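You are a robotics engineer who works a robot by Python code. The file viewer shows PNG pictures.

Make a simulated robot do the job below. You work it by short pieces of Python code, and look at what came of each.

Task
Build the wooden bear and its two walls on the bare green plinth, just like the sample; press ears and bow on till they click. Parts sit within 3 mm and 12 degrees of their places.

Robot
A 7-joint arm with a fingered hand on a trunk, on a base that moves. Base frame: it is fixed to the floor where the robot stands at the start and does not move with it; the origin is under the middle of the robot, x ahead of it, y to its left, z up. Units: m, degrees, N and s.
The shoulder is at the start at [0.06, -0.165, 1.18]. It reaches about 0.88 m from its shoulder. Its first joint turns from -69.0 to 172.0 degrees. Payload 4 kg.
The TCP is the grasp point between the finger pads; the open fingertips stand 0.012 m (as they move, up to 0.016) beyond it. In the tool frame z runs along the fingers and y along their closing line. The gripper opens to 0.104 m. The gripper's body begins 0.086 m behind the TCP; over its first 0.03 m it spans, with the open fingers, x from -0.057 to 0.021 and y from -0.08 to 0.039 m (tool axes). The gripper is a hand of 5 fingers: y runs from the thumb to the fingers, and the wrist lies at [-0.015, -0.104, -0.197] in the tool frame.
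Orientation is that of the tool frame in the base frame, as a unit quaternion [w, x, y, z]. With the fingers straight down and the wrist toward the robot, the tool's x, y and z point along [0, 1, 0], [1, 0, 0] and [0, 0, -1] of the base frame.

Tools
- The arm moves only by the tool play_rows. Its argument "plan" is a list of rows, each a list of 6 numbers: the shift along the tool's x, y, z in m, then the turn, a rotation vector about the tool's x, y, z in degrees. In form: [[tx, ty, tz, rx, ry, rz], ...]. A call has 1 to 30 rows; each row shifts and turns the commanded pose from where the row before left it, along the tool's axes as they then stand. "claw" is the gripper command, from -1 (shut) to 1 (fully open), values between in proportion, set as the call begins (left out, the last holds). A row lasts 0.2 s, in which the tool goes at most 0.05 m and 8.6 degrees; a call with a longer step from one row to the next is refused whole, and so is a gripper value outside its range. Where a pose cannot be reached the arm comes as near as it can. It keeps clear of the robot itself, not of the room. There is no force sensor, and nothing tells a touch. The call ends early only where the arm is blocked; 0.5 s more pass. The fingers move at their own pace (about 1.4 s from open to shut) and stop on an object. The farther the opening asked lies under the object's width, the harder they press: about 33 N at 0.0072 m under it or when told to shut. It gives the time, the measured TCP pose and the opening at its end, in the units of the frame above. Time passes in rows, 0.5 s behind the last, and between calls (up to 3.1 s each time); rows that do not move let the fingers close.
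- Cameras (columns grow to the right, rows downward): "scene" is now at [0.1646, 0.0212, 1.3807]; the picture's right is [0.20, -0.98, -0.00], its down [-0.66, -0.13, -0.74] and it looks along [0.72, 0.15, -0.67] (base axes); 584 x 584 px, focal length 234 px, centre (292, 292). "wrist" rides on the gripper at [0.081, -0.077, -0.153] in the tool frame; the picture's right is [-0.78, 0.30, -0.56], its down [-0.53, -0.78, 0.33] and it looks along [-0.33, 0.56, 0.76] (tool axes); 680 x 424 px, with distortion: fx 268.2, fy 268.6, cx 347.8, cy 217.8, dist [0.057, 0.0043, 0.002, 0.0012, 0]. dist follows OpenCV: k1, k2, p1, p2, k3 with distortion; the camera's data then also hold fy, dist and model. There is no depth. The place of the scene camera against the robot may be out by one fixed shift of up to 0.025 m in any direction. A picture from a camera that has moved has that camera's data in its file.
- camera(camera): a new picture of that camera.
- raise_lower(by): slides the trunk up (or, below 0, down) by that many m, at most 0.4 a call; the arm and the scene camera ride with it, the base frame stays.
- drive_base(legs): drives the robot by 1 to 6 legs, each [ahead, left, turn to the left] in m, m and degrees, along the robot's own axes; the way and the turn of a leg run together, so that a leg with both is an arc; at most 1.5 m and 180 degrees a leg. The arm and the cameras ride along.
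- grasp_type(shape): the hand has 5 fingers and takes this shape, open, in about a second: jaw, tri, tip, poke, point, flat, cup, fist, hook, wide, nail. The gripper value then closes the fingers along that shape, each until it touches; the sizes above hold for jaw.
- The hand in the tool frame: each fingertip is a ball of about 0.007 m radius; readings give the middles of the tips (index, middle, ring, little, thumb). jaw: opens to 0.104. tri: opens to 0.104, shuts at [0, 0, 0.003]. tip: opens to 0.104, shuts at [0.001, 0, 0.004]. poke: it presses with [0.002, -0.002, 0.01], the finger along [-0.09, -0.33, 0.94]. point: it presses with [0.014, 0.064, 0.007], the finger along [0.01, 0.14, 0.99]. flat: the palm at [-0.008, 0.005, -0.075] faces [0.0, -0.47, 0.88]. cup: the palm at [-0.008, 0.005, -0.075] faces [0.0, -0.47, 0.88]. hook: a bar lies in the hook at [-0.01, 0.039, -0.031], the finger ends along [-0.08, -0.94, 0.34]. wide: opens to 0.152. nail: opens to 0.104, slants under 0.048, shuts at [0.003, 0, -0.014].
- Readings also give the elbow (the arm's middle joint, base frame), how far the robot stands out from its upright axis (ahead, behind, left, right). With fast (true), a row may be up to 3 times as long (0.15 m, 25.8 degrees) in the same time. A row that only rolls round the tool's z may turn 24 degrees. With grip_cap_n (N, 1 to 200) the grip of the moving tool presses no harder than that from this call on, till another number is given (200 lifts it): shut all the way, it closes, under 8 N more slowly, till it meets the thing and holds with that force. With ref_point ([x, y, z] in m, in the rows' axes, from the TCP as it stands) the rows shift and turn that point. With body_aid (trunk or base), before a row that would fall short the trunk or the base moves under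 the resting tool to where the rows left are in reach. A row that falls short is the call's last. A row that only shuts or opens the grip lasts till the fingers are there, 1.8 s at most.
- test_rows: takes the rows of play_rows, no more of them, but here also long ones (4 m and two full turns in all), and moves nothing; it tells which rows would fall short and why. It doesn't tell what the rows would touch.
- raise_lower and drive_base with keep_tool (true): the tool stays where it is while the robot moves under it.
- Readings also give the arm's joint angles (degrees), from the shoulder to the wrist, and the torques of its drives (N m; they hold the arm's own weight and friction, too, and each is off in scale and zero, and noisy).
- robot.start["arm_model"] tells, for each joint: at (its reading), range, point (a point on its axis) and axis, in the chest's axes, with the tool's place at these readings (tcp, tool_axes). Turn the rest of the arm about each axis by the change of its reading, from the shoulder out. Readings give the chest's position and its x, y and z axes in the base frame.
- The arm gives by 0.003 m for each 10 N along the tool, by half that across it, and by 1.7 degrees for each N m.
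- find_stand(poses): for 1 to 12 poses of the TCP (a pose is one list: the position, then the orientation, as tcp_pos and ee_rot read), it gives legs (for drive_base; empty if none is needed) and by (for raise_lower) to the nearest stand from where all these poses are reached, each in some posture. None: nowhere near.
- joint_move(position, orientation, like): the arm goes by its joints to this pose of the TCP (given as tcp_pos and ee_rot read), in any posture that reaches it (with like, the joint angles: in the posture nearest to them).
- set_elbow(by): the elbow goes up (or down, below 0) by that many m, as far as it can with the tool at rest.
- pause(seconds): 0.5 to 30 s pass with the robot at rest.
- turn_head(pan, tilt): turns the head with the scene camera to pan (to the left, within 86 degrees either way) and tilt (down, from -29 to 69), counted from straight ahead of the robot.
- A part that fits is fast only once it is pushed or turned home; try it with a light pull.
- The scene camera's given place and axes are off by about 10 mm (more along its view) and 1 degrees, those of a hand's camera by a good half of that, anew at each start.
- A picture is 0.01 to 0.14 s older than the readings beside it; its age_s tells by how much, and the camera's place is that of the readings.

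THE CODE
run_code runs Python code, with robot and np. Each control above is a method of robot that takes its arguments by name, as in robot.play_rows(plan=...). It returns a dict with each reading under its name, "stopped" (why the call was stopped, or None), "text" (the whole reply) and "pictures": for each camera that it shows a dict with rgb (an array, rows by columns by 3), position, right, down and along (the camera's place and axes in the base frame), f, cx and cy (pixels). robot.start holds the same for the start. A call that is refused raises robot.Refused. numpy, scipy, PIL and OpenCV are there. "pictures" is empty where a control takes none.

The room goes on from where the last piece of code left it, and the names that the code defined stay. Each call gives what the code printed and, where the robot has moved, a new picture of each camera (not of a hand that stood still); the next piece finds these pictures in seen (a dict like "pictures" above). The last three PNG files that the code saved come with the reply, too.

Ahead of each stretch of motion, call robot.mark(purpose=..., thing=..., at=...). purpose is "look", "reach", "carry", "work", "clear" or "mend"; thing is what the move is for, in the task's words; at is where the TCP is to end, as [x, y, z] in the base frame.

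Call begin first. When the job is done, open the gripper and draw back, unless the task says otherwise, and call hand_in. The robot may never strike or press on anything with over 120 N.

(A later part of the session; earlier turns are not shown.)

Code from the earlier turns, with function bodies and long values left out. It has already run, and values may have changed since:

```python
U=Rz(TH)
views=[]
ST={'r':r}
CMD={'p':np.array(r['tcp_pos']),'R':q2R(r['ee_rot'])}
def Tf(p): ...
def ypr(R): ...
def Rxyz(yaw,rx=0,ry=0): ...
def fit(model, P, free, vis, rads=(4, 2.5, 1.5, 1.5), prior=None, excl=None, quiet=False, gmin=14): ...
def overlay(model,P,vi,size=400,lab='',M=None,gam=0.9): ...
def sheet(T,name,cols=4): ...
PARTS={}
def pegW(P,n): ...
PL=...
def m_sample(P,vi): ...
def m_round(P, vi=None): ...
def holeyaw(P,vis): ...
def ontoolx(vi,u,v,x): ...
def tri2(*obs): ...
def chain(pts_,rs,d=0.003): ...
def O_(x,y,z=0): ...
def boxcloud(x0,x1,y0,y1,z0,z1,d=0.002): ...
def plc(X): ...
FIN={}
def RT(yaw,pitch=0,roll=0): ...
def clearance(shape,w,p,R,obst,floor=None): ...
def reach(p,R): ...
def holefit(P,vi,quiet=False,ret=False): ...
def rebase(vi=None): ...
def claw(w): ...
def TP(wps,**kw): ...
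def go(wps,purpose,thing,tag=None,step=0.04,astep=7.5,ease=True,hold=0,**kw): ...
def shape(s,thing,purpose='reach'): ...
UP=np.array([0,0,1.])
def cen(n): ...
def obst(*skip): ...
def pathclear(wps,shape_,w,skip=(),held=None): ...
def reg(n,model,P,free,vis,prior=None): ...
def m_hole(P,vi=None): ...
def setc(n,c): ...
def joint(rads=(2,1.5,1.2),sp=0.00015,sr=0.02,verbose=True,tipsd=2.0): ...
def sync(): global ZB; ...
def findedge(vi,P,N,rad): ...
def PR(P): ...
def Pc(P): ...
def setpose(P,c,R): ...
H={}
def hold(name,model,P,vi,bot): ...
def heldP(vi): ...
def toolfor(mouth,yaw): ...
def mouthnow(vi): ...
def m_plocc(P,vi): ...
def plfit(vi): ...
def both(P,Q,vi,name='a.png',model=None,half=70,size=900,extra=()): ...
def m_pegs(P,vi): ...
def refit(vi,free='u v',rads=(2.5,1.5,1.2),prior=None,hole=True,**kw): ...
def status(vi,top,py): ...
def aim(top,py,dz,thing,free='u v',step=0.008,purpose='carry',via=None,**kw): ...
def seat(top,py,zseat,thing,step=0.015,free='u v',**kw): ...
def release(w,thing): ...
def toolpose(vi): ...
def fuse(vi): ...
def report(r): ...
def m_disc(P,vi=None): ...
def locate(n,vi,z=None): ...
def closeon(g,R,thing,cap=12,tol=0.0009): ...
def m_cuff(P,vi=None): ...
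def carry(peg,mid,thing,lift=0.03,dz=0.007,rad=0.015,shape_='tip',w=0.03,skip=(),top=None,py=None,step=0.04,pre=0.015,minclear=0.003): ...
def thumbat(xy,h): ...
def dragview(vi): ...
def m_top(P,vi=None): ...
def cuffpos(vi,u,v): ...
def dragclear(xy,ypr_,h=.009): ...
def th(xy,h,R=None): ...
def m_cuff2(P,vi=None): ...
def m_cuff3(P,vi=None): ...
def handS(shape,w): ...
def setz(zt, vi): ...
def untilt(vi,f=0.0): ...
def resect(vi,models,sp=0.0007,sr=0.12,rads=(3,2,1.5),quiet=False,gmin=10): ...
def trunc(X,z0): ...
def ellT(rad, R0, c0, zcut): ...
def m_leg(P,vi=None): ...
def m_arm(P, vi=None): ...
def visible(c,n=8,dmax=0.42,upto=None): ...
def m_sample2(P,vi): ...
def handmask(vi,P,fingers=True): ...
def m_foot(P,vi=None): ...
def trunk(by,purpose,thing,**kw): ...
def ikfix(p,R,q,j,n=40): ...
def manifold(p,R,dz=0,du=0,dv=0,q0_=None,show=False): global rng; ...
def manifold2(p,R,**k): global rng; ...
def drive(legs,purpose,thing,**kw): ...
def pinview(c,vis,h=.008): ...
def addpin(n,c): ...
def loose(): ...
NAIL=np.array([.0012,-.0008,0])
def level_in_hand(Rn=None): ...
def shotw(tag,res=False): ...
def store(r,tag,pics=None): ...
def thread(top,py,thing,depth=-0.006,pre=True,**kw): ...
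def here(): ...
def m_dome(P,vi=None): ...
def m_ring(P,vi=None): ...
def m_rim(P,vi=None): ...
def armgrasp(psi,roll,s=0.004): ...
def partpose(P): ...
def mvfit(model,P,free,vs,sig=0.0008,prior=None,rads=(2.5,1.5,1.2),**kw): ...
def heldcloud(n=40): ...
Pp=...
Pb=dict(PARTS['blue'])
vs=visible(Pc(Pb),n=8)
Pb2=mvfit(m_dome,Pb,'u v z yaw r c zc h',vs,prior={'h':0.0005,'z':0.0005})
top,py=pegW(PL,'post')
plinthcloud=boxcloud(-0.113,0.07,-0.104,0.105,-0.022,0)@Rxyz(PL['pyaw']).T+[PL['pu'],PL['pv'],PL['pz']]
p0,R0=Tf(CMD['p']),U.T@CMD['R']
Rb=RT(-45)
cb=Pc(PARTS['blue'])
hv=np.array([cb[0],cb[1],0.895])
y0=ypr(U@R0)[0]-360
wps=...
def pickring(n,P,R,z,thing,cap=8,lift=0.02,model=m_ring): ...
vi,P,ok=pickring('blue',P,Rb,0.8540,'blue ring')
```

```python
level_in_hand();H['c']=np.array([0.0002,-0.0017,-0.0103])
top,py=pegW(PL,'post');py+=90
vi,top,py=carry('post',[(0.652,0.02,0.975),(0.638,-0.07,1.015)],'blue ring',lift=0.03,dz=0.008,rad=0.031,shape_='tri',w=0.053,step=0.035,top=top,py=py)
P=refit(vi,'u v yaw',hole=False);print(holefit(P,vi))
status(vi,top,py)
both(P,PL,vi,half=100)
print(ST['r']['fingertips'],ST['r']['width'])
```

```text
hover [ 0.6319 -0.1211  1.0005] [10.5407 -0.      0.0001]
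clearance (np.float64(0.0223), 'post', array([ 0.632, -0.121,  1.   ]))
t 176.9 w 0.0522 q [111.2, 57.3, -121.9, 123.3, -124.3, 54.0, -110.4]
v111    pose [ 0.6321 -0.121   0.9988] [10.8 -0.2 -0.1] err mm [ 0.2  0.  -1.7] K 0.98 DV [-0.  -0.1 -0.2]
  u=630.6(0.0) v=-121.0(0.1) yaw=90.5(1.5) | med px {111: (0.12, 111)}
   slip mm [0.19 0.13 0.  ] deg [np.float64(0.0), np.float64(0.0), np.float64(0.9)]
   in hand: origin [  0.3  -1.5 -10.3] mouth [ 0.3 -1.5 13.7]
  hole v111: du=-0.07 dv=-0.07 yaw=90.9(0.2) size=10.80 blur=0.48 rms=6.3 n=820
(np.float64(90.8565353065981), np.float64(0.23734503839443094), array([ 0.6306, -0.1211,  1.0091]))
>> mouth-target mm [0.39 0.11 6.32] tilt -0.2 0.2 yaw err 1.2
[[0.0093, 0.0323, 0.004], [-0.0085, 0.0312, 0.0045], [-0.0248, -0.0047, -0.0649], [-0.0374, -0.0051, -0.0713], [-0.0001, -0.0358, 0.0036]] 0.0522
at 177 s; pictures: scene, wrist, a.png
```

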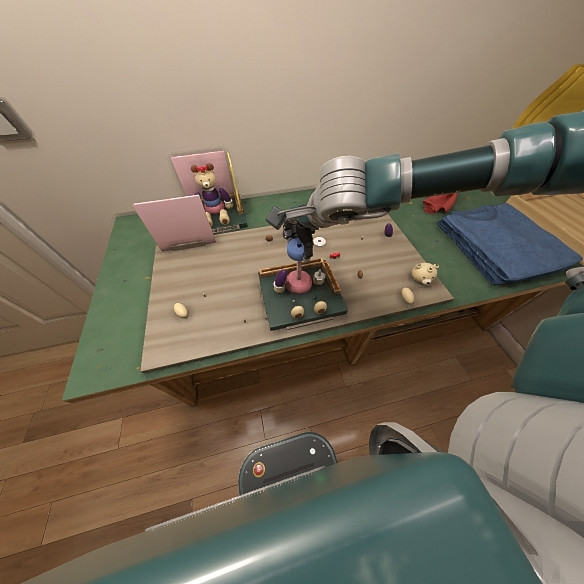

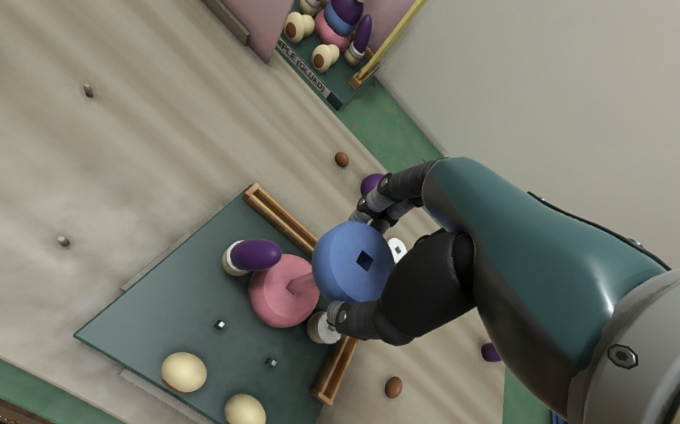

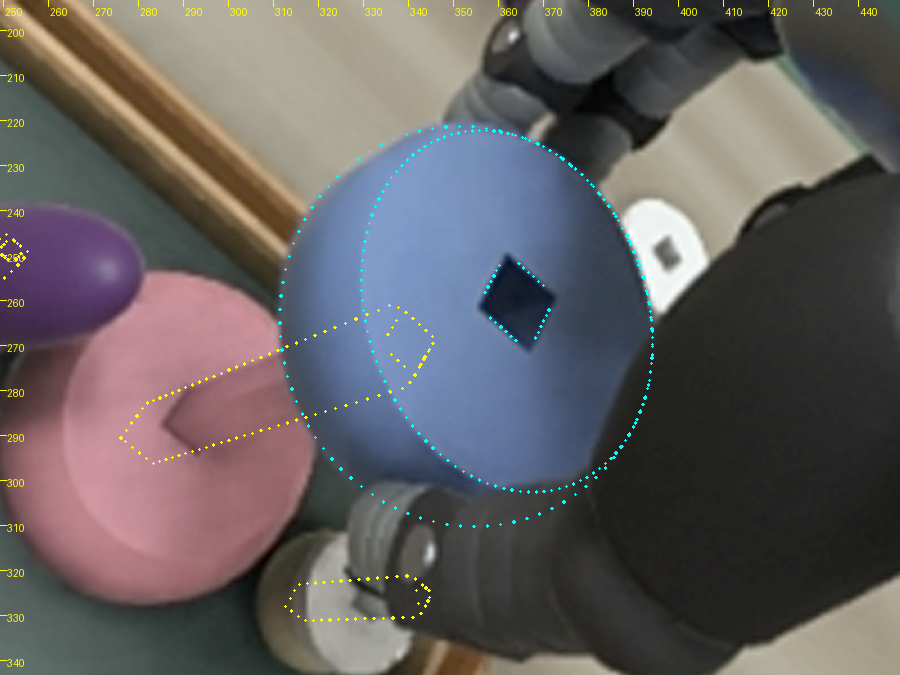

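```python
vi,e,ok=thread(top,py,'blue ring',depth=-0.008,pre=False,free='u v yaw',hole=False)
both(heldP(vi),PL,vi,half=100)
print(ST['r']['fingertips'],ST['r']['width'])
```

```text
t 178.0 w 0.0522 q [108.9, 57.1, -122.1, 123.4, -128.0, 54.1, -107.2]
v112    pose [ 0.6311 -0.1215  0.9851] [ 9.7  0.2 -0.2] err mm [-0.6 -0.3  0.6] K 0.54 DV [0.3 0.1 0.2]
  u=629.6(0.0) v=-121.5(0.1) yaw=89.7(1.4) | med px {112: (0.13, 110)}
   slip mm [ 0.02 -0.02  0.  ] deg [np.float64(0.0), np.float64(0.0), np.float64(0.2)]
   in hand: origin [  0.3  -1.5 -10.3] mouth [ 0.3 -1.5 13.7]
>> mouth-target mm [-0.51 -0.38 -7.37] tilt -0.2 -0.2 yaw err 0.3
entered [12.85, -2.44, 6.39, -0.16, -0.69, -0.32, 0.07]
[[0.0093, 0.0323, 0.004], [-0.0085, 0.0312, 0.0045], [-0.0248, -0.0047, -0.0649], [-0.0374, -0.0051, -0.0713], [-0.0001, -0.0358, 0.0036]] 0.0522
at 178 s; pictures: scene, wrist, a.png
```

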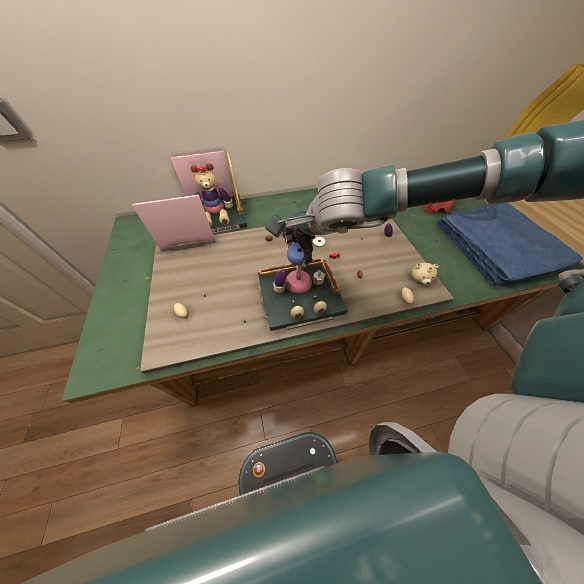

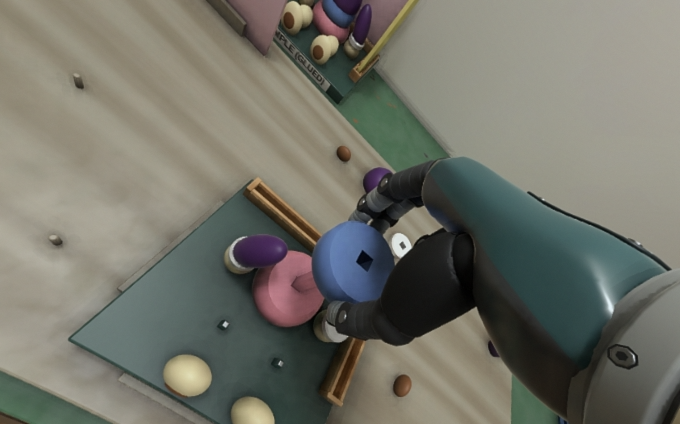

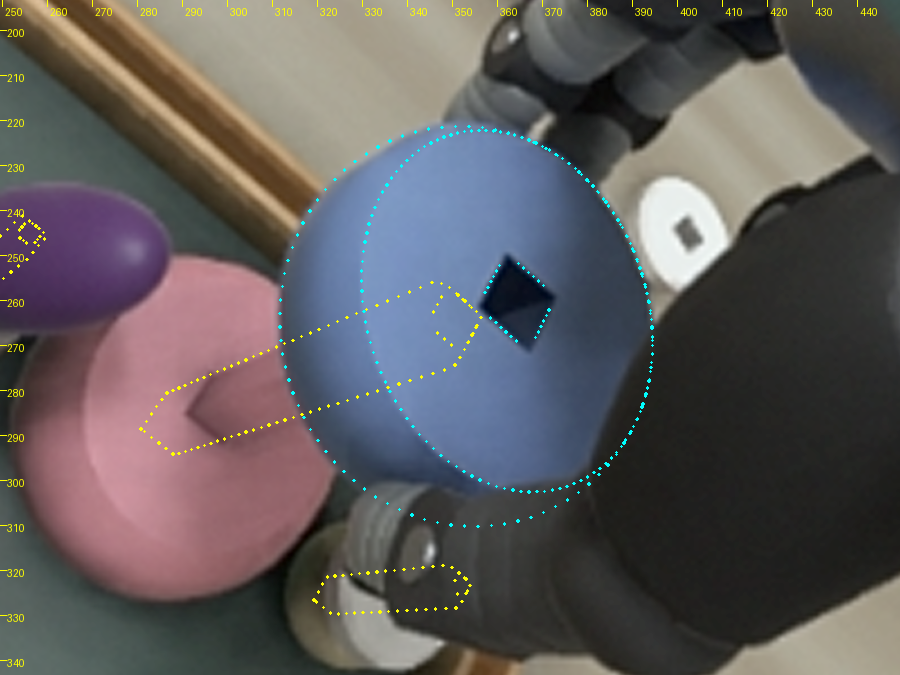

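```python
p0,R0=Tf(CMD['p']),U.T@CMD['R']
print(clearance('tri',0.053,p0-UP*0.073,R0,obst('blue')))
vi=go([(p0-UP*0.073+[0.0002,0.0002,0],R0)],'carry','blue ring',step=0.012,ease=True)
P=refit(vi,'u v yaw',hole=False);e=status(vi,top,py)
if e[2]<-0.076 and np.linalg.norm(H['c']-[0.0003,-0.0015,-0.0103])<0.002:
    vi=release(0.072,'blue ring')
    Pp=dict(ST['last']['P'],u=PL['pu'],v=PL['pv'],z=PL['pz']+0.050,rx=0,ry=0,yaw=PL['pyaw'])
    Pf=fit(m_ring,Pp,'u v z',[vi],rads=(3,2,1.5));print('seat err mm',((Pc(Pf)-Pc(Pp))*1000).round(1))
    both(Pp,PL,vi,model=m_ring,half=100)
else: both(P,PL,vi,half=100)
```

```text
(np.float64(0.008516477952362054), 'post')
t 180.1 w 0.052 q [99.0, 54.5, -124.2, 119.9, -141.0, 50.2, -99.4]
v113    pose [ 0.6313 -0.1207  0.9126] [ 9.7  0.1 -0.1] err mm [-0.3  0.5  0.8] K 0.74 DV [-0.2  0.   0.2]
  u=629.9(0.1) v=-120.6(0.1) yaw=90.2(2.1) | med px {113: (0.08, 89)}
   slip mm [0.13 0.04 0.  ] deg [np.float64(0.0), np.float64(0.0), np.float64(0.5)]
   in hand: origin [  0.3  -1.3 -10.3] mouth [ 0.3 -1.3 13.7]
>> mouth-target mm [ -0.2    0.55 -79.85] tilt -0.1 -0.2 yaw err 0.9
t 181.7 w 0.0741 q [99.0, 54.5, -124.2, 119.9, -141.0, 50.2, -99.4]
v114    pose [ 0.6315 -0.1204  0.9129] [ 9.7  0.2 -0.2] err mm [0.1 0.4 0.5] K 0 DV [-0.2 -0.   0.2]
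  u=629.9(0.3) v=-120.2(0.2) z=913.5(0.4) | med px {114: (0.2, 98)}
seat err mm [-0.3  1.   1.9]
at 182 s; pictures: scene, wrist, a.png
```

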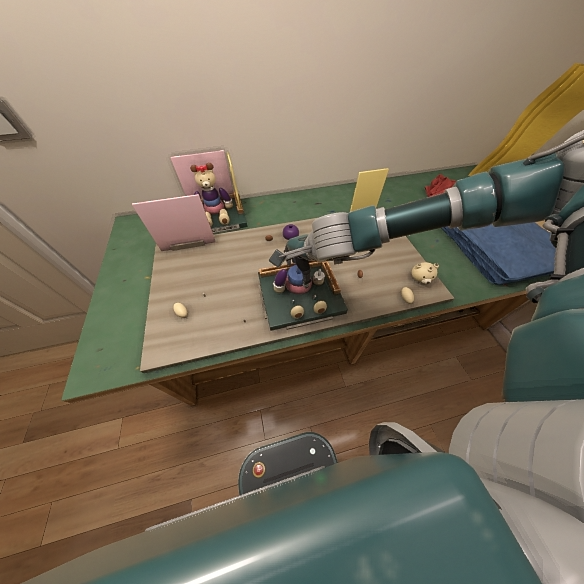

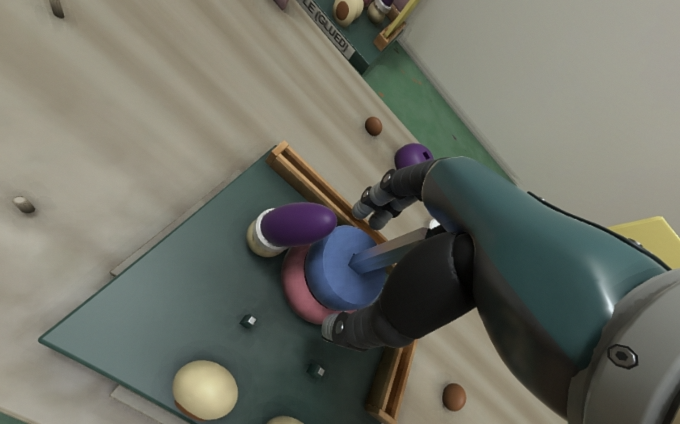

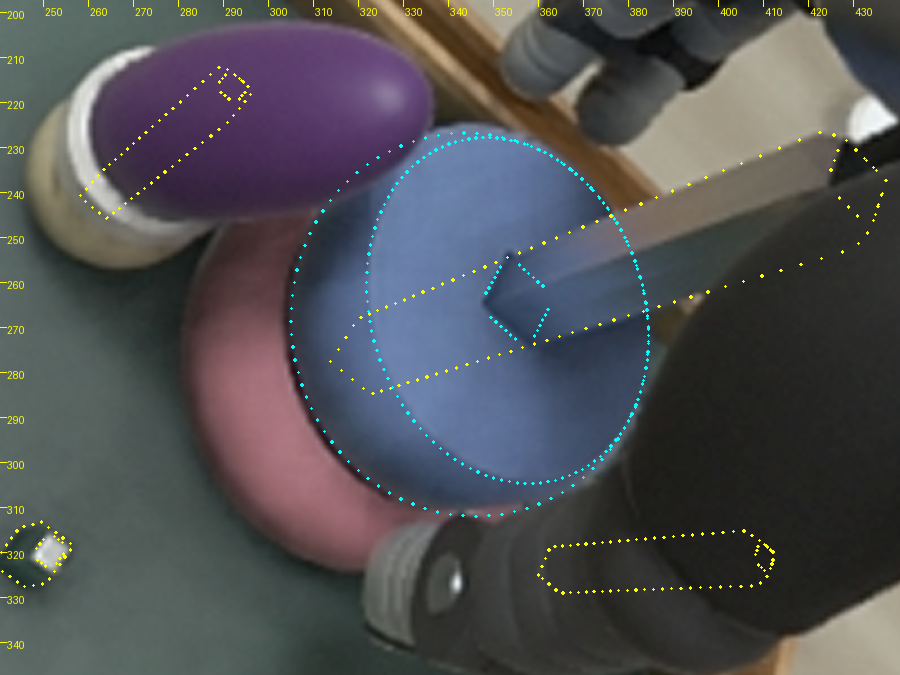

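```python
Pb=dict(PARTS['chest'])
vs=visible(Pc(Pb),n=8);print(vs)
Pb2=mvfit(m_dome,Pb,'u v z yaw r c zc h',vs,prior={'h':0.001,'z':0.001})
sheet([overlay(mvfit.mm,mvfit.Q,v,size=250,M=fit.M) for v in vs],'b.png')
top,py=pegW(PL,'post')
for yw in (-20,-10,0,10,20,30):
    R=RT(yw);p=top-UP*0.055;R2=RT(yw-22);p2=np.array([Pb['u'],Pb['v'],0.852])
    print(yw,clearance('tri',0.075,p,R,obst('post','chest')),manifold(p,R)[0],'| pick',clearance('tri',0.075,p2,R2,dict(obst('chest'),pl=plinthcloud)),manifold(p2,R2))
```

```text
[16, 21, 25, 42, 27, 28, 11, 76]
{'u': 860.9, 'v': -158.3, 'z': 873.0, 'yaw': -22.0, 'r': 29.3, 'c': 28.3, 'zc': 24.3, 'h': 32.7} {16: [0.1, -0.1, 0.5], 21: [-0.6, 0.2, 1.0], 25: [0.8, -0.2, -0.7], 42: [-1.0, -0.2, -0.9], 27: [0.4, -0.2, -0.1], 28: [-0.2, 0.5, 0.3], 11: [0.2, -0.2, 0.1], 76: [0.2, 0.2, -0.1]}
   res {16: (0.14, 109), 21: (0.1, 109), 25: (0.1, 88), 42: (0.08, 74), 27: (0.1, 78), 28: (0.1, 113), 11: (0.08, 85), 76: (0.08, 89)}
-20 (np.float64(0.012404594399513802), 'blue') 23.9 | pick (np.float64(0.03397334132550145), 'earL') (np.float64(38.5), (3, array([  80.,   19., -109.,   48., -123.,   62.,  -90.])))
-10 (np.float64(0.012389633133368074), 'blue') 23.1 | pick (np.float64(0.04177415765401164), 'earL') (np.float64(37.6), (5, array([  79.,   23., -105.,   52., -126.,   57.,  -98.])))
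0 (np.float64(0.012392518489596719), 'blue') 23.1 | pick (np.float64(0.049566714477567476), 'earL') (np.float64(39.3), (5, array([  79.,   26., -106.,   55., -125.,   51., -107.])))
10 (np.float64(0.012404594399513809), 'blue') 24.0 | pick (np.float64(0.05712659606713135), 'earL') (np.float64(40.5), (5, array([  78.,   28., -102.,   56., -123.,   45., -119.])))
20 (np.float64(0.012389633133368019), 'blue') 25.6 | pick (np.float64(0.057580077333857116), 'collar') (np.float64(39.1), (7, array([  78.,   30., -103.,   56., -116.,   39., -133.])))
30 (np.float64(0.012392518489596695), 'blue') 27.9 | pick (np.float64(0.05003212578636805), 'collar') (np.float64(22.6), (7, array([  85.,   28., -120.,   54.,  -94.,   27., -149.])))
at 182 s; pictures: b.png
```

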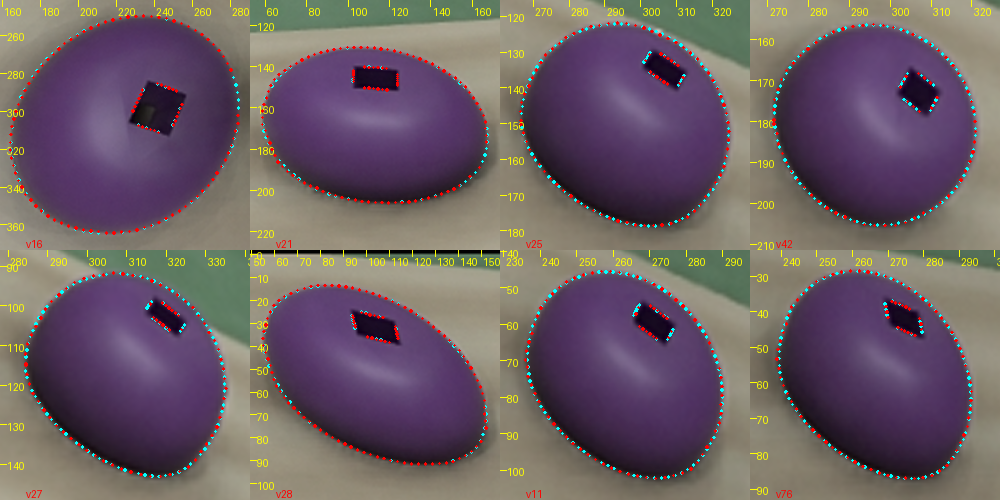

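```python
PARTS['chest'].update({k:Pb2[k] for k in 'u v z yaw r c zc'.split()},h=0.0333)
p0,R0=Tf(CMD['p']),U.T@CMD['R'];Rb=RT(-15);cb=Pc(PARTS['chest'])
hv=np.array([cb[0],cb[1],0.90])
wps=[(p0+UP*0.075,R0),(np.array([0.68,-0.128,1.005]),RT(4)),(np.array([0.82,-0.152,0.96]),RT(-11)),(hv,Rb)]
assert pathclear(wps,'tri',0.075)>0.004
vi=go(wps,'reach','chest piece',claw=claw(0.076),step=0.045)
P=fit(m_ring,PARTS['chest'],'u v yaw',[vi])
overlay(m_ring,P,vi,size=500,M=fit.M).save('a.png')
```

```text
clearance (np.float64(0.008400000000000001), 'blue', array([ 0.631, -0.121,  0.917]))
t 184.1 w 0.0775 q [90.6, 28.4, -118.1, 62.1, -113.4, 44.9, -110.9]
v115    pose [ 0.8621 -0.1595  0.9021] [-15.2  -0.2   0.6] err mm [ 1.2 -1.2  2.1] K 0.98 DV [0. 0. 0.]
  u=860.9(0.0) v=-157.8(0.1) yaw=-21.4(1.4) | med px {115: (0.08, 74)}
at 184 s; pictures: scene, wrist, a.png
```

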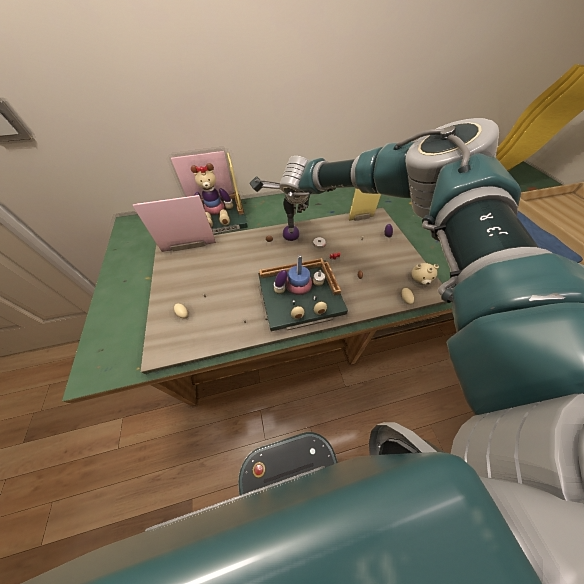

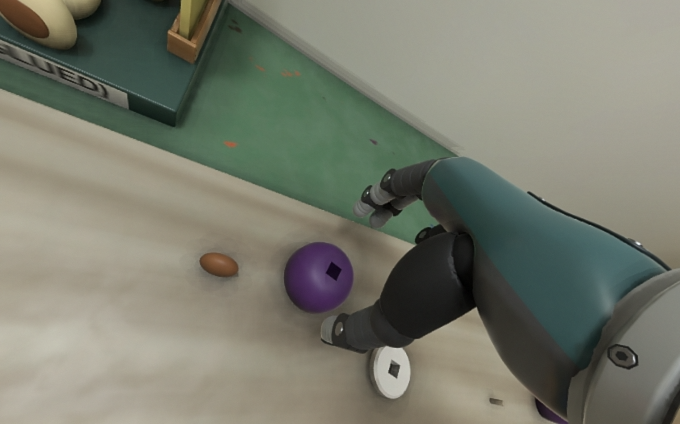

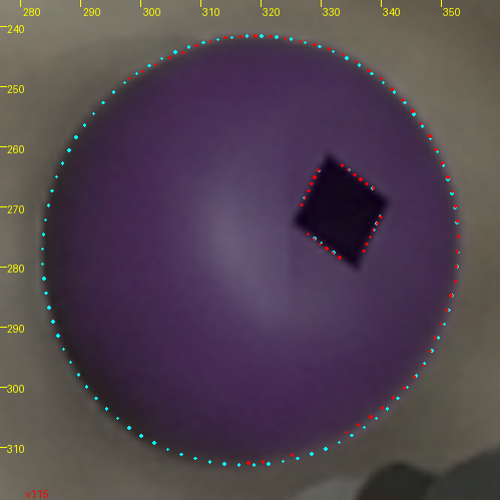

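```python
vi,P,ok=pickring('chest',P,Rb,0.8519,'chest piece',cap=8)
```

```text
t 185.6 w 0.0775 q [85.2, 25.6, -119.0, 57.1, -116.6, 41.4, -108.7]
v116    pose [ 0.8605 -0.1591  0.851 ] [-15.1   0.   -0.3] err mm [-0.4 -1.5 -0.9] K 0.69 DV [0. 0. 0.]
  u=860.4(0.1) v=-157.9(0.1) yaw=-21.9(1.8) | med px {116: (0.14, 53)}
part in tool [  1.   -0.5 -22. ]
   corr mm 0.0
t 187.7 w 0.0494 q [85.2, 25.7, -119.0, 57.1, -116.6, 41.4, -108.6]
[0.0088, 0.0318, 0.0045] [-0.0093, 0.031, 0.0041] [-0.0001, -0.0346, 0.0042]
v117    pose [ 0.8606 -0.1596  0.8511] [-15.2   0.   -0.3] err mm [-0.1 -1.  -0.2] K 0 DV [0. 0. 0.]
  u=859.6(0.1) v=-157.3(0.1) yaw=-22.7(1.6) | med px {117: (0.15, 46)}
   in hand: origin [  1.9  -1.6 -21.9] mouth [ 2.1 -1.6 11.4]
t 188.7 w 0.0489 q [88.6, 26.5, -120.7, 60.2, -114.9, 42.7, -108.3]
v118    pose [ 0.8594 -0.1584  0.8715] [-15.2   0.   -0.4] err mm [-1.2  0.2  0.3] K 0.47 DV [0. 0. 0.]
  u=858.4(0.3) v=-155.9(0.5) z=893.3(0.6) rx=-0.3(0.3) ry=0.4(0.4) yaw=-22.7(1.7) | med px {118: (0.1, 48)}
   slip mm [ 0.    0.21 -0.15] deg [np.float64(-0.3), np.float64(0.4), np.float64(0.0)]
   in hand: origin [  2.1  -1.6 -21.8] mouth [ 2.1 -1.8 11.5]
[[0.0094, 0.0309, 0.0044], [-0.0093, 0.031, 0.0041], [-0.025, -0.0061, -0.0647], [-0.0366, -0.0059, -0.0697], [-0.0001, -0.0346, 0.0042]] 0.0489
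at 189 s; pictures: scene, wrist, a.png, b.png
```

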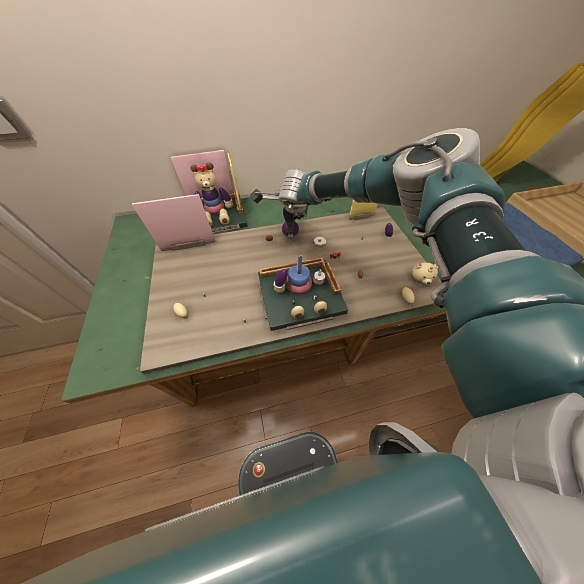

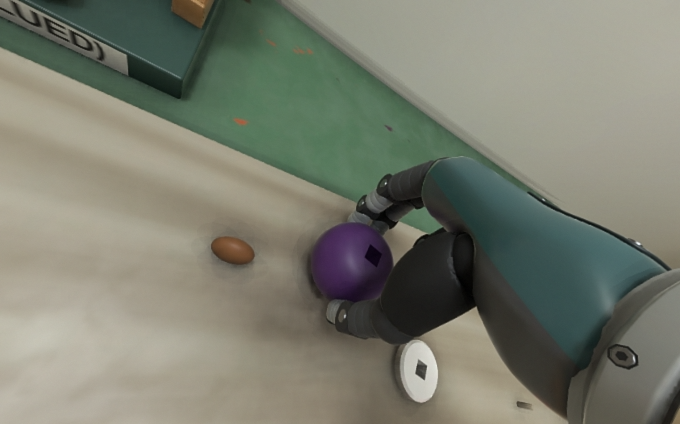

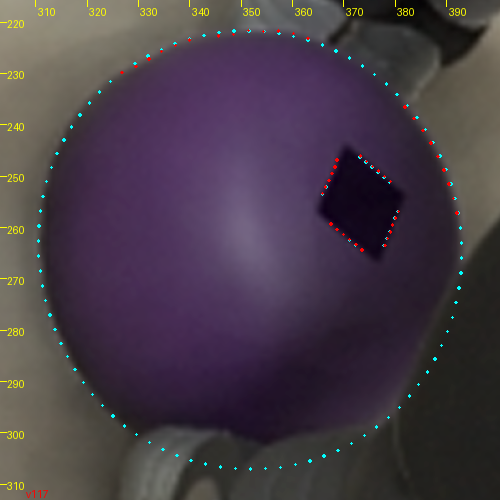

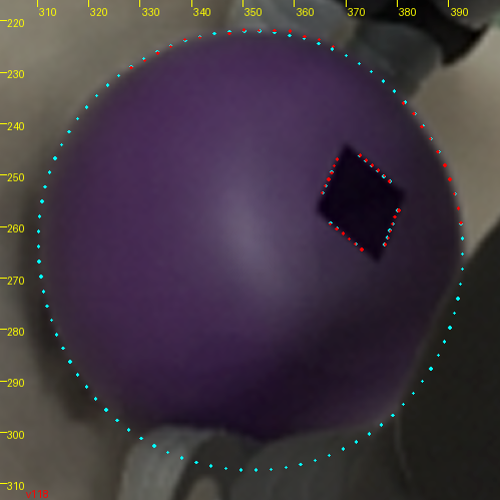

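```python
level_in_hand();setz(-0.0215,vi)
vi,top,py=carry('post',[(0.81,-0.15,0.96),(0.69,-0.13,1.01)],'chest piece',lift=0.02,dz=0.008,rad=0.029,shape_='tri',w=0.05,step=0.035)
P=refit(vi,'u v yaw',hole=False);print(holefit(P,vi))
status(vi,top,py)
both(P,PL,vi,half=100)
print(ST['r']['fingertips'],ST['r']['width'])
```

```text
in hand [  1.9  -1.7 -21.5]
hover [ 0.632  -0.1229  0.9986] [6.8061 0.     0.    ]
clearance (np.float64(0.0205), 'post', array([ 0.632, -0.123,  0.999]))
t 191.5 w 0.0491 q [110.9, 56.5, -122.1, 124.1, -126.6, 56.6, -104.3]
v119    pose [ 0.6307 -0.1212  0.9968] [6.6 0.2 0.1] err mm [-1.3  1.7 -1.7] K 0.98 DV [ 0.5  0.4 -0. ]
  u=629.0(0.1) v=-119.2(0.1) yaw=-0.2(1.5) | med px {119: (0.15, 51)}
   slip mm [0.21 0.26 0.  ] deg [np.float64(0.0), np.float64(0.0), np.float64(0.6)]
   in hand: origin [  2.1  -1.4 -21.5] mouth [ 2.1 -1.4 11.8]
  hole v119: du=-0.11 dv=0.00 yaw=-0.5(0.2) size=10.83 blur=0.55 rms=3.0 n=883
(np.float64(-0.5142332644902685), np.float64(0.17710405008593103), array([ 0.6289, -0.1192,  1.0183]))
>> mouth-target mm [-1.08  1.99  6.27] tilt 0.1 -0.2 yaw err 0.5
[[0.0094, 0.0309, 0.0044], [-0.0093, 0.031, 0.0041], [-0.025, -0.0061, -0.0647], [-0.0366, -0.0059, -0.0697], [-0.0001, -0.0346, 0.0042]] 0.0491
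at 191 s; pictures: scene, wrist, a.png
```

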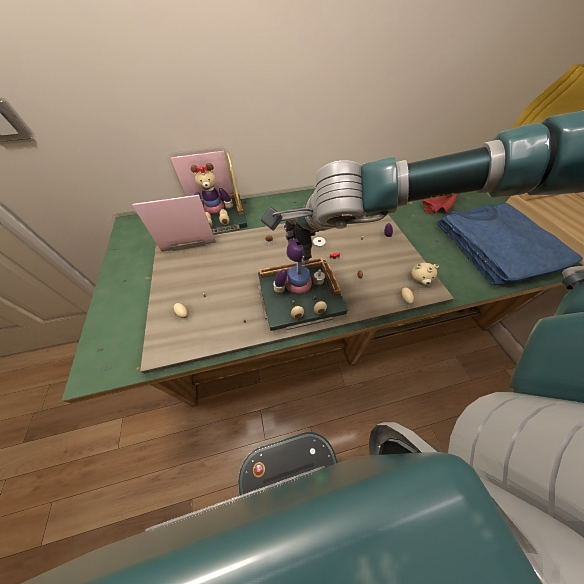

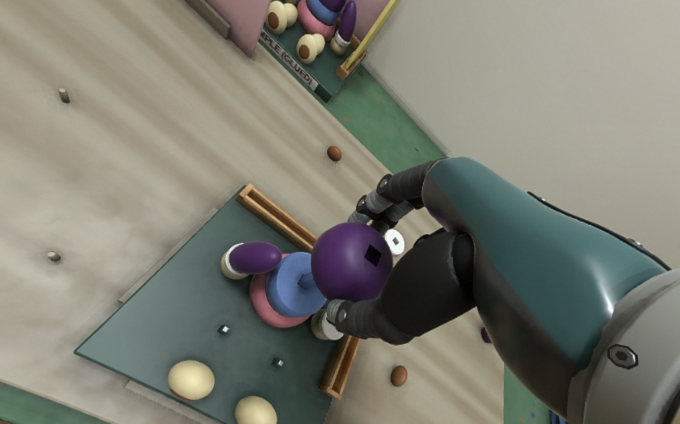

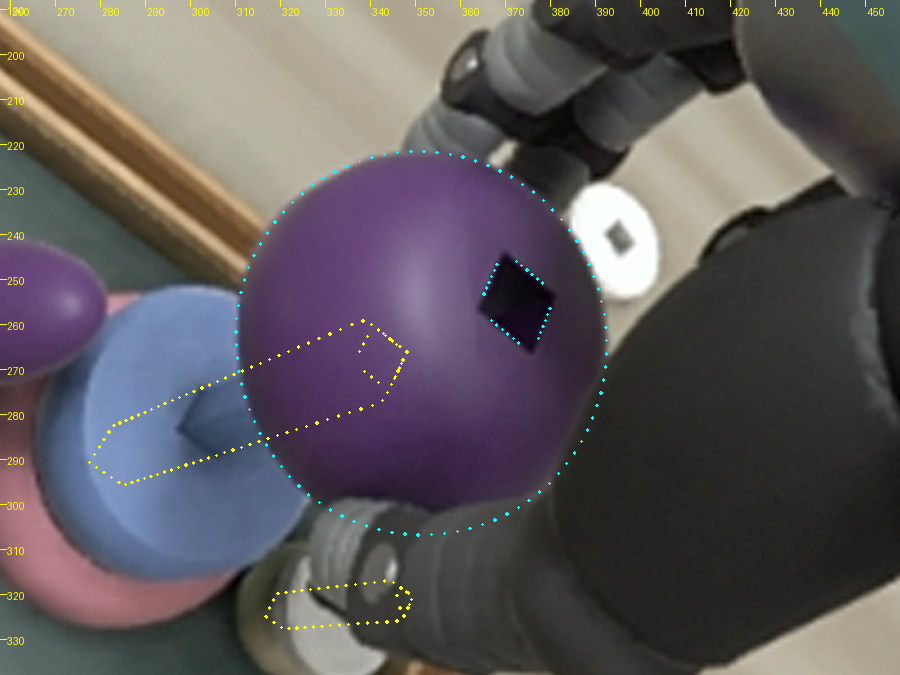

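```python
vi,e=aim(top,py,0.003,'chest piece',free='u v yaw',hole=False)
ok=False
if np.hypot(*e[:2])<0.001:
    vi,e,ok=thread(top,py,'chest piece',depth=-0.008,pre=False,free='u v yaw',hole=False)
if ok:
    p0,R0=Tf(CMD['p']),U.T@CMD['R'];d=0.0645+e[2]
    print(clearance('tri',0.05,p0-UP*d,R0,obst('chest')))
    vi=go([(p0-UP*d-np.r_[e[:2]*0.4,0],R0)],'carry','chest piece',step=0.012,ease=True)
    P=refit(vi,'u v yaw',hole=False);e=status(vi,top,py)
both(heldP(vi),PL,vi,half=100)
```

```text
t 192.0 w 0.0491 q [110.6, 56.4, -122.3, 123.6, -126.7, 56.5, -104.8]
v120    pose [ 0.632  -0.1239  0.9936] [ 6.7 -0.  -0.3] err mm [ 0.2 -0.7  0.1] K 0.51 DV [ 0.2 -0.1 -0.2]
  u=630.3(0.1) v=-121.8(0.1) yaw=0.2(1.7) | med px {120: (0.16, 51)}
   slip mm [ 0.02 -0.01  0.  ] deg [np.float64(0.0), np.float64(0.0), np.float64(0.3)]
   in hand: origin [  2.1  -1.4 -21.5] mouth [ 2.1 -1.4 11.8]
>> mouth-target mm [ 0.15 -0.83  3.07] tilt -0.3 0.0 yaw err 0.8
t 192.9 w 0.0491 q [108.9, 55.9, -122.4, 123.4, -128.8, 56.7, -102.4]
v121    pose [ 0.6315 -0.1232  0.9824] [ 5.6 -0.2 -0.2] err mm [-0.3 -0.1 -0.1] K 0.38 DV [ 0.2 -0.1  0. ]
  u=629.9(0.1) v=-121.1(0.1) yaw=-1.3(1.5) | med px {121: (0.13, 50)}
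   slip mm [-0.1   0.07  0.  ] deg [np.float64(0.0), np.float64(0.0), np.float64(-0.5)]
   in hand: origin [  2.2  -1.5 -21.5] mouth [ 2.2 -1.5 11.8]
>> mouth-target mm [-0.42 -0.03 -8.12] tilt -0.2 0.2 yaw err -0.7
entered [13.21, -2.56, 6.6, 0.09, -0.72, -0.18, 0.05]
(np.float64(0.004808696755792284), 'blue')
t 194.5 w 0.0489 q [101.8, 54.0, -124.7, 120.8, -138.5, 53.5, -96.7]
v122    pose [ 0.6323 -0.1235  0.9263] [ 5.7 -0.3 -0.3] err mm [ 0.5 -0.4  0.2] K 0.64 DV [0.2 0.5 0.5]
  u=630.7(0.1) v=-121.2(0.1) yaw=3.2(4.7) | med px {122: (0.16, 26)}
   slip mm [0.02 0.22 0.  ] deg [np.float64(0.0), np.float64(0.0), np.float64(4.5)]
   in hand: origin [  2.4  -1.4 -21.5] mouth [ 2.4 -1.4 11.8]
>> mouth-target mm [  0.39  -0.16 -64.25] tilt -0.3 0.3 yaw err 3.9
at 194 s; pictures: scene, wrist, a.png
```

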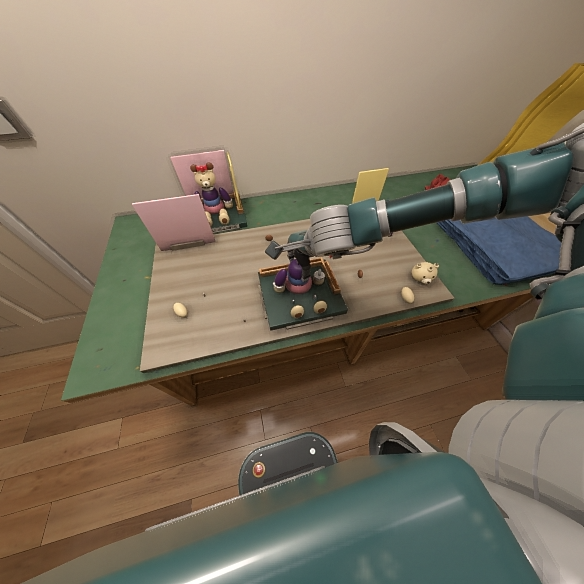

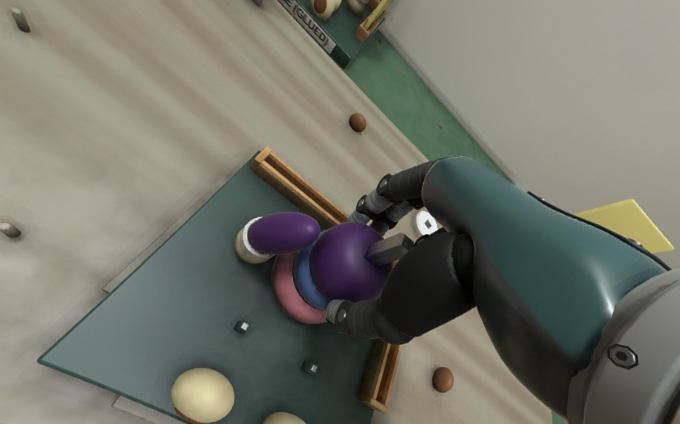

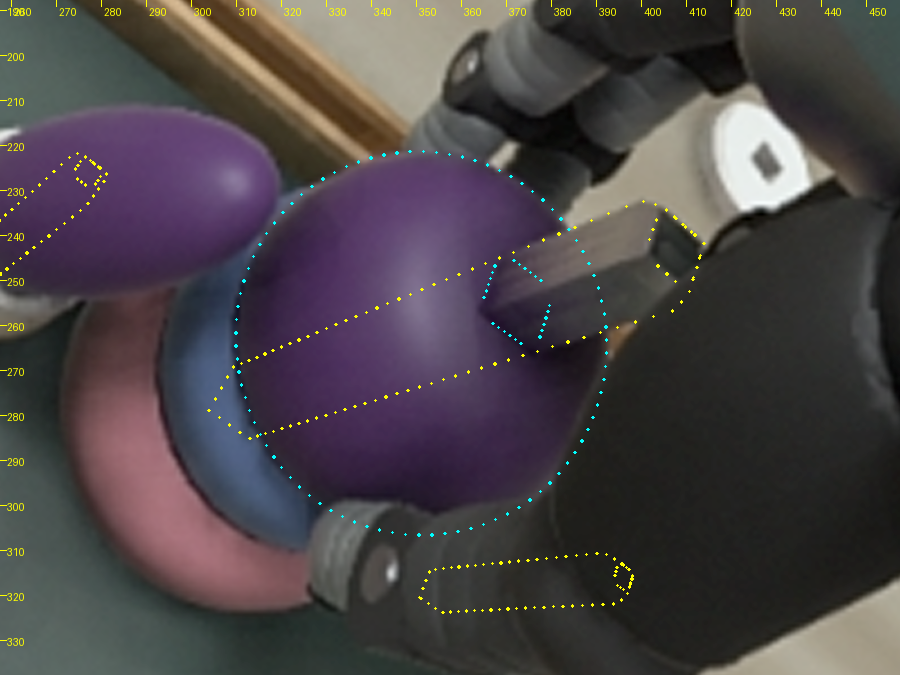

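```python
vi=release(0.068,'chest piece')
Pp=dict(ST['last']['P'],u=PL['pu'],v=PL['pv'],z=PL['pz']+0.0835,rx=0,ry=0,yaw=PL['pyaw'])
Pf=fit(m_ring,Pp,'u v z',[vi],rads=(3,2,1.5));print('seat err mm',((Pc(Pf)-Pc(Pp))*1000).round(1))
both(Pp,PL,vi,model=m_ring,half=100)
Pk=dict(PARTS['collar'],r=0.0212,h=0.010,ct=0.0017,cb=0.001,rx=0,ry=0,z=0.8495)
vs=visible(Pc(Pk),n=8);print(vs)
Pk2=mvfit(m_cuff3,Pk,'u v z yaw r ct cb',vs,prior={'z':0.0005,'ct':0.001,'cb':0.001})
sheet([overlay(mvfit.mm,mvfit.Q,v,size=300,M=None) for v in vs],'b.png')
```

```text
t 196.0 w 0.0704 q [101.8, 54.0, -124.7, 120.9, -138.4, 53.5, -96.7]
v123    pose [ 0.6323 -0.1236  0.9269] [ 5.7 -0.2 -0.2] err mm [ 0.2 -0.2  0.7] K 0 DV [0.2 0.5 0.4]
  u=629.3(0.4) v=-120.0(0.3) z=947.7(0.5) | med px {123: (0.12, 33)}
seat err mm [-0.9  1.2  2.6]
[62, 116, 21, 115, 22, 25, 14, 42]
{'u': 797.5, 'v': -241.2, 'z': 849.5, 'yaw': -21.2, 'r': 21.0, 'ct': 2.1, 'cb': 4.5} {62: [1.0, -0.3, -0.6], 116: [-0.3, 0.1, -0.0], 21: [0.1, 0.1, 0.7], 115: [0.1, 0.4, 0.2], 22: [-0.5, -0.1, 0.2], 25: [0.7, -0.1, -0.4], 14: [-0.0, 0.1, 0.2], 42: [-1.1, -0.1, -0.1]}
   res {62: (0.08, 147), 116: (0.09, 133), 21: (0.09, 120), 115: (0.09, 112), 22: (0.11, 91), 25: (0.11, 77), 14: (0.12, 79), 42: (0.11, 71)}
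at 196 s; pictures: scene, wrist, a.png, b.png
```

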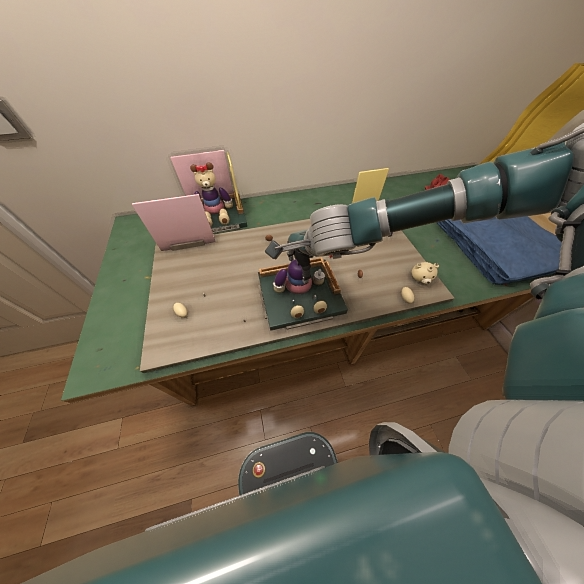

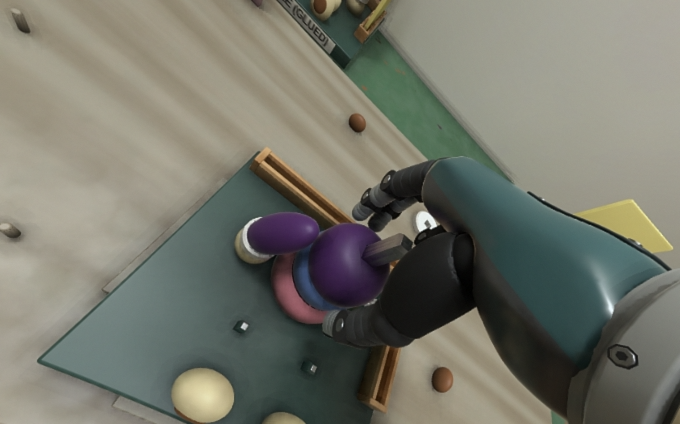

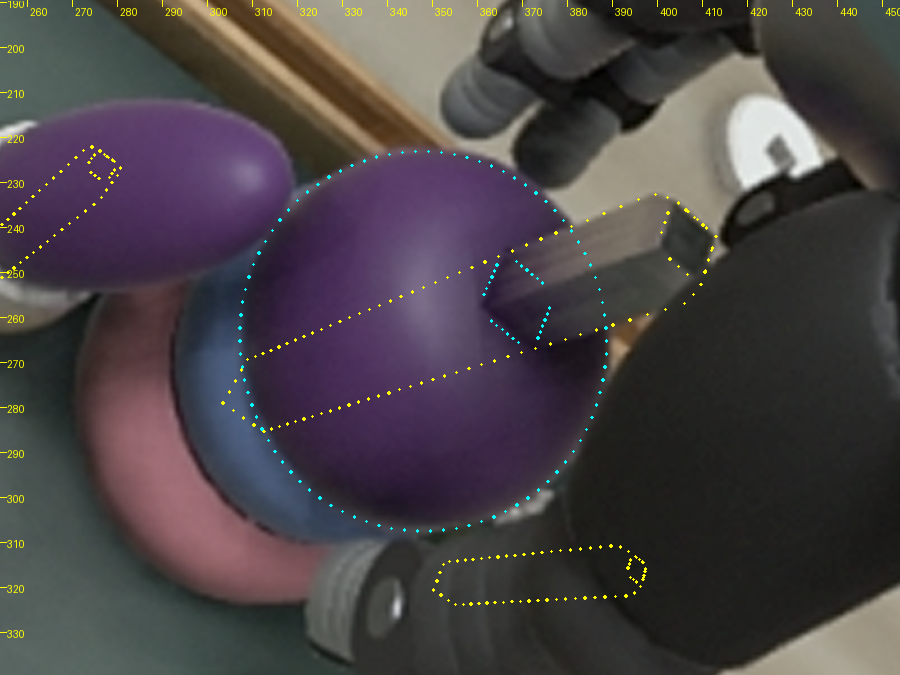

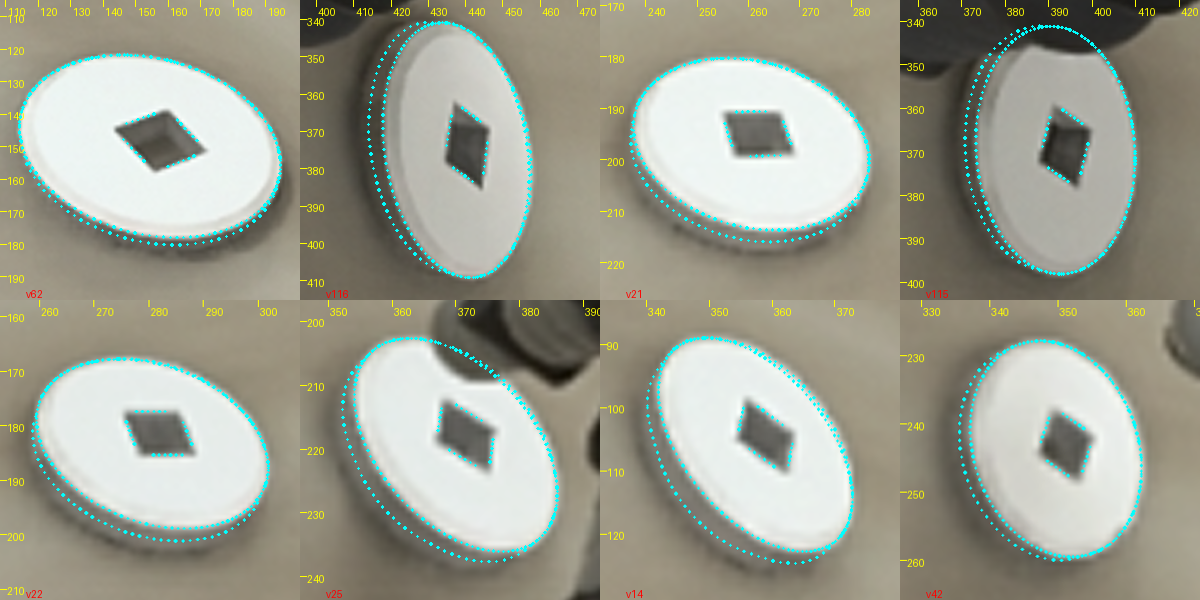

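```python
print(views[70].keys())
for k in range(50,90):
    v=views[k]
    if v['cam']!='wrist': continue
    r_=v.get('r')
    if r_ is None: break
    ft=r_['fingertips']
    if ft[0][2]<-0.003: print(k,v.get('tag'),r_['width'],ft[0],ft[1],ft[4],(toolpose(k)[0]).round(4))
```

```text
dict_keys(['tag', 'cam', 'p', 'r', 'KR', 'f'])
71 left cuff 0.042 [0.0009, 0.0268, -0.0147] [-0.0091, -0.0047, -0.0464] [0.0009, -0.0292, -0.016] [0.6342 0.1526 0.851 ]
72 left cuff 0.0419 [0.0009, 0.0268, -0.0147] [-0.0091, -0.0047, -0.0464] [0.0009, -0.0292, -0.016] [0.6345 0.1541 0.8329]
73 left cuff gripped 0.0307 [0.0032, 0.0209, -0.0136] [-0.0091, -0.0047, -0.0464] [0.0018, -0.0238, -0.0154] [0.6347 0.1539 0.8326]
74 left cuff 0.0243 [0.0029, 0.0185, -0.0131] [-0.0088, -0.0041, -0.0532] [0.0024, -0.021, -0.0152] [0.6353 0.1542 0.8404]
75 creep 0.0239 [0.0029, 0.0185, -0.0131] [-0.0093, -0.0034, -0.0572] [0.0024, -0.021, -0.0152] [0.6353 0.1543 0.8402]
76 left cuff 0.0241 [0.0025, 0.0178, -0.0147] [-0.0093, -0.0034, -0.0572] [0.0011, -0.0227, -0.0141] [ 0.6213 -0.0676  0.916 ]
77 left cuff 0.0241 [0.0025, 0.0178, -0.0147] [-0.0093, -0.0034, -0.0572] [0.0011, -0.0227, -0.0141] [ 0.621  -0.0659  0.9121]
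78 left cuff 0.0242 [0.0025, 0.0178, -0.0147] [-0.0093, -0.0034, -0.0572] [0.0011, -0.0227, -0.0141] [ 0.6196 -0.0683  0.9108]
79 left cuff 0.0245 [0.0025, 0.0178, -0.0147] [-0.0093, -0.0034, -0.0572] [0.0021, -0.021, -0.0134] [ 0.6211 -0.0678  0.9043]
80 left cuff 0.0245 [0.0034, 0.0185, -0.0143] [-0.0093, -0.0034, -0.0572] [0.0021, -0.021, -0.0134] [ 0.6214 -0.0673  0.8913]
81 left cuff released 0.0384 [0.0022, 0.0275, -0.0148] [-0.0087, -0.0037, -0.0478] [0.0006, -0.0279, -0.0143] [ 0.6213 -0.067   0.8905]
82 left cuff 0.0385 [0.0022, 0.0275, -0.0148] [-0.0088, -0.0041, -0.0462] [0.0022, -0.0276, -0.0149] [0.7009 0.0693 0.9502]
at 196 s; pictures: none, as the robot has not moved
```

```python
PARTS['collar']=dict(Pk2,cb=0.002)
p0,R0=Tf(CMD['p']),U.T@CMD['R'];Rb=RT(-21);cb=Pc(PARTS['collar'])
hv=np.array([cb[0],cb[1],0.895])-Rb@NAIL
wps=[(p0+UP*0.06,R0),(np.array([0.67,-0.15,1.0]),RT(0)),(np.array([0.77,-0.22,0.95]),RT(-16)),(hv,Rb)]
assert pathclear(wps,'tri',0.07)>0.003
vi=go(wps,'reach','collar',step=0.045)
P=fit(m_cuff3,PARTS['collar'],'u v yaw',[vi])
shape('nail','collar')
c=Pc(P);vi=go([(np.array([c[0],c[1],0.850])-Rb@NAIL,Rb)],'reach','collar',step=0.012,claw=claw(0.047))
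P=fit(m_cuff3,P,'u v yaw',[vi]);p,Rr=toolpose(vi);print('part in tool',(Rr.T@(Pc(P)-p)*1000).round(1),ST['r']['fingertips'])
overlay(m_cuff3,P,vi,size=500,M=fit.M).save('a.png')
```

```text
clearance (np.float64(0.0039), 'chest', array([ 0.632, -0.123,  0.931]))
t 198.2 w 0.0704 q [95.2, 43.4, -123.0, 79.8, -122.7, 46.6, -99.8]
v124    pose [ 0.798  -0.2431  0.896 ] [-20.6   0.2   0.2] err mm [ 0.2 -0.4  1. ] K 0.97 DV [0. 0. 0.]
  u=797.0(0.0) v=-241.0(0.0) yaw=-21.5(1.4) | med px {124: (0.11, 131)}
nail 0.0992 [[0.0017, 0.0584, 0.0021], [-0.01, -0.0035, -0.0431], [-0.0254, -0.0071, -0.0559], [-0.0353, -0.0085, -0.0615], [-0.0003, -0.0576, 0.0026]]
t 200.6 w 0.0517 q [89.6, 41.2, -123.0, 75.9, -126.7, 43.6, -95.8]
v125    pose [ 0.7971 -0.2423  0.8499] [-21.1   0.1   0.1] err mm [-0.2  0.1 -0.1] K 0.66 DV [0. 0. 0.]
  u=796.9(0.0) v=-241.3(0.0) yaw=-21.6(1.3) | med px {125: (0.07, 129)}
part in tool [ 0.8 -0.6  0.3] [[0.0005, 0.0307, -0.013], [-0.0092, -0.0031, -0.0482], [-0.0252, -0.0067, -0.0559], [-0.0353, -0.0085, -0.0615], [0.0001, -0.0329, -0.012]]
at 201 s; pictures: scene, wrist, a.png
```

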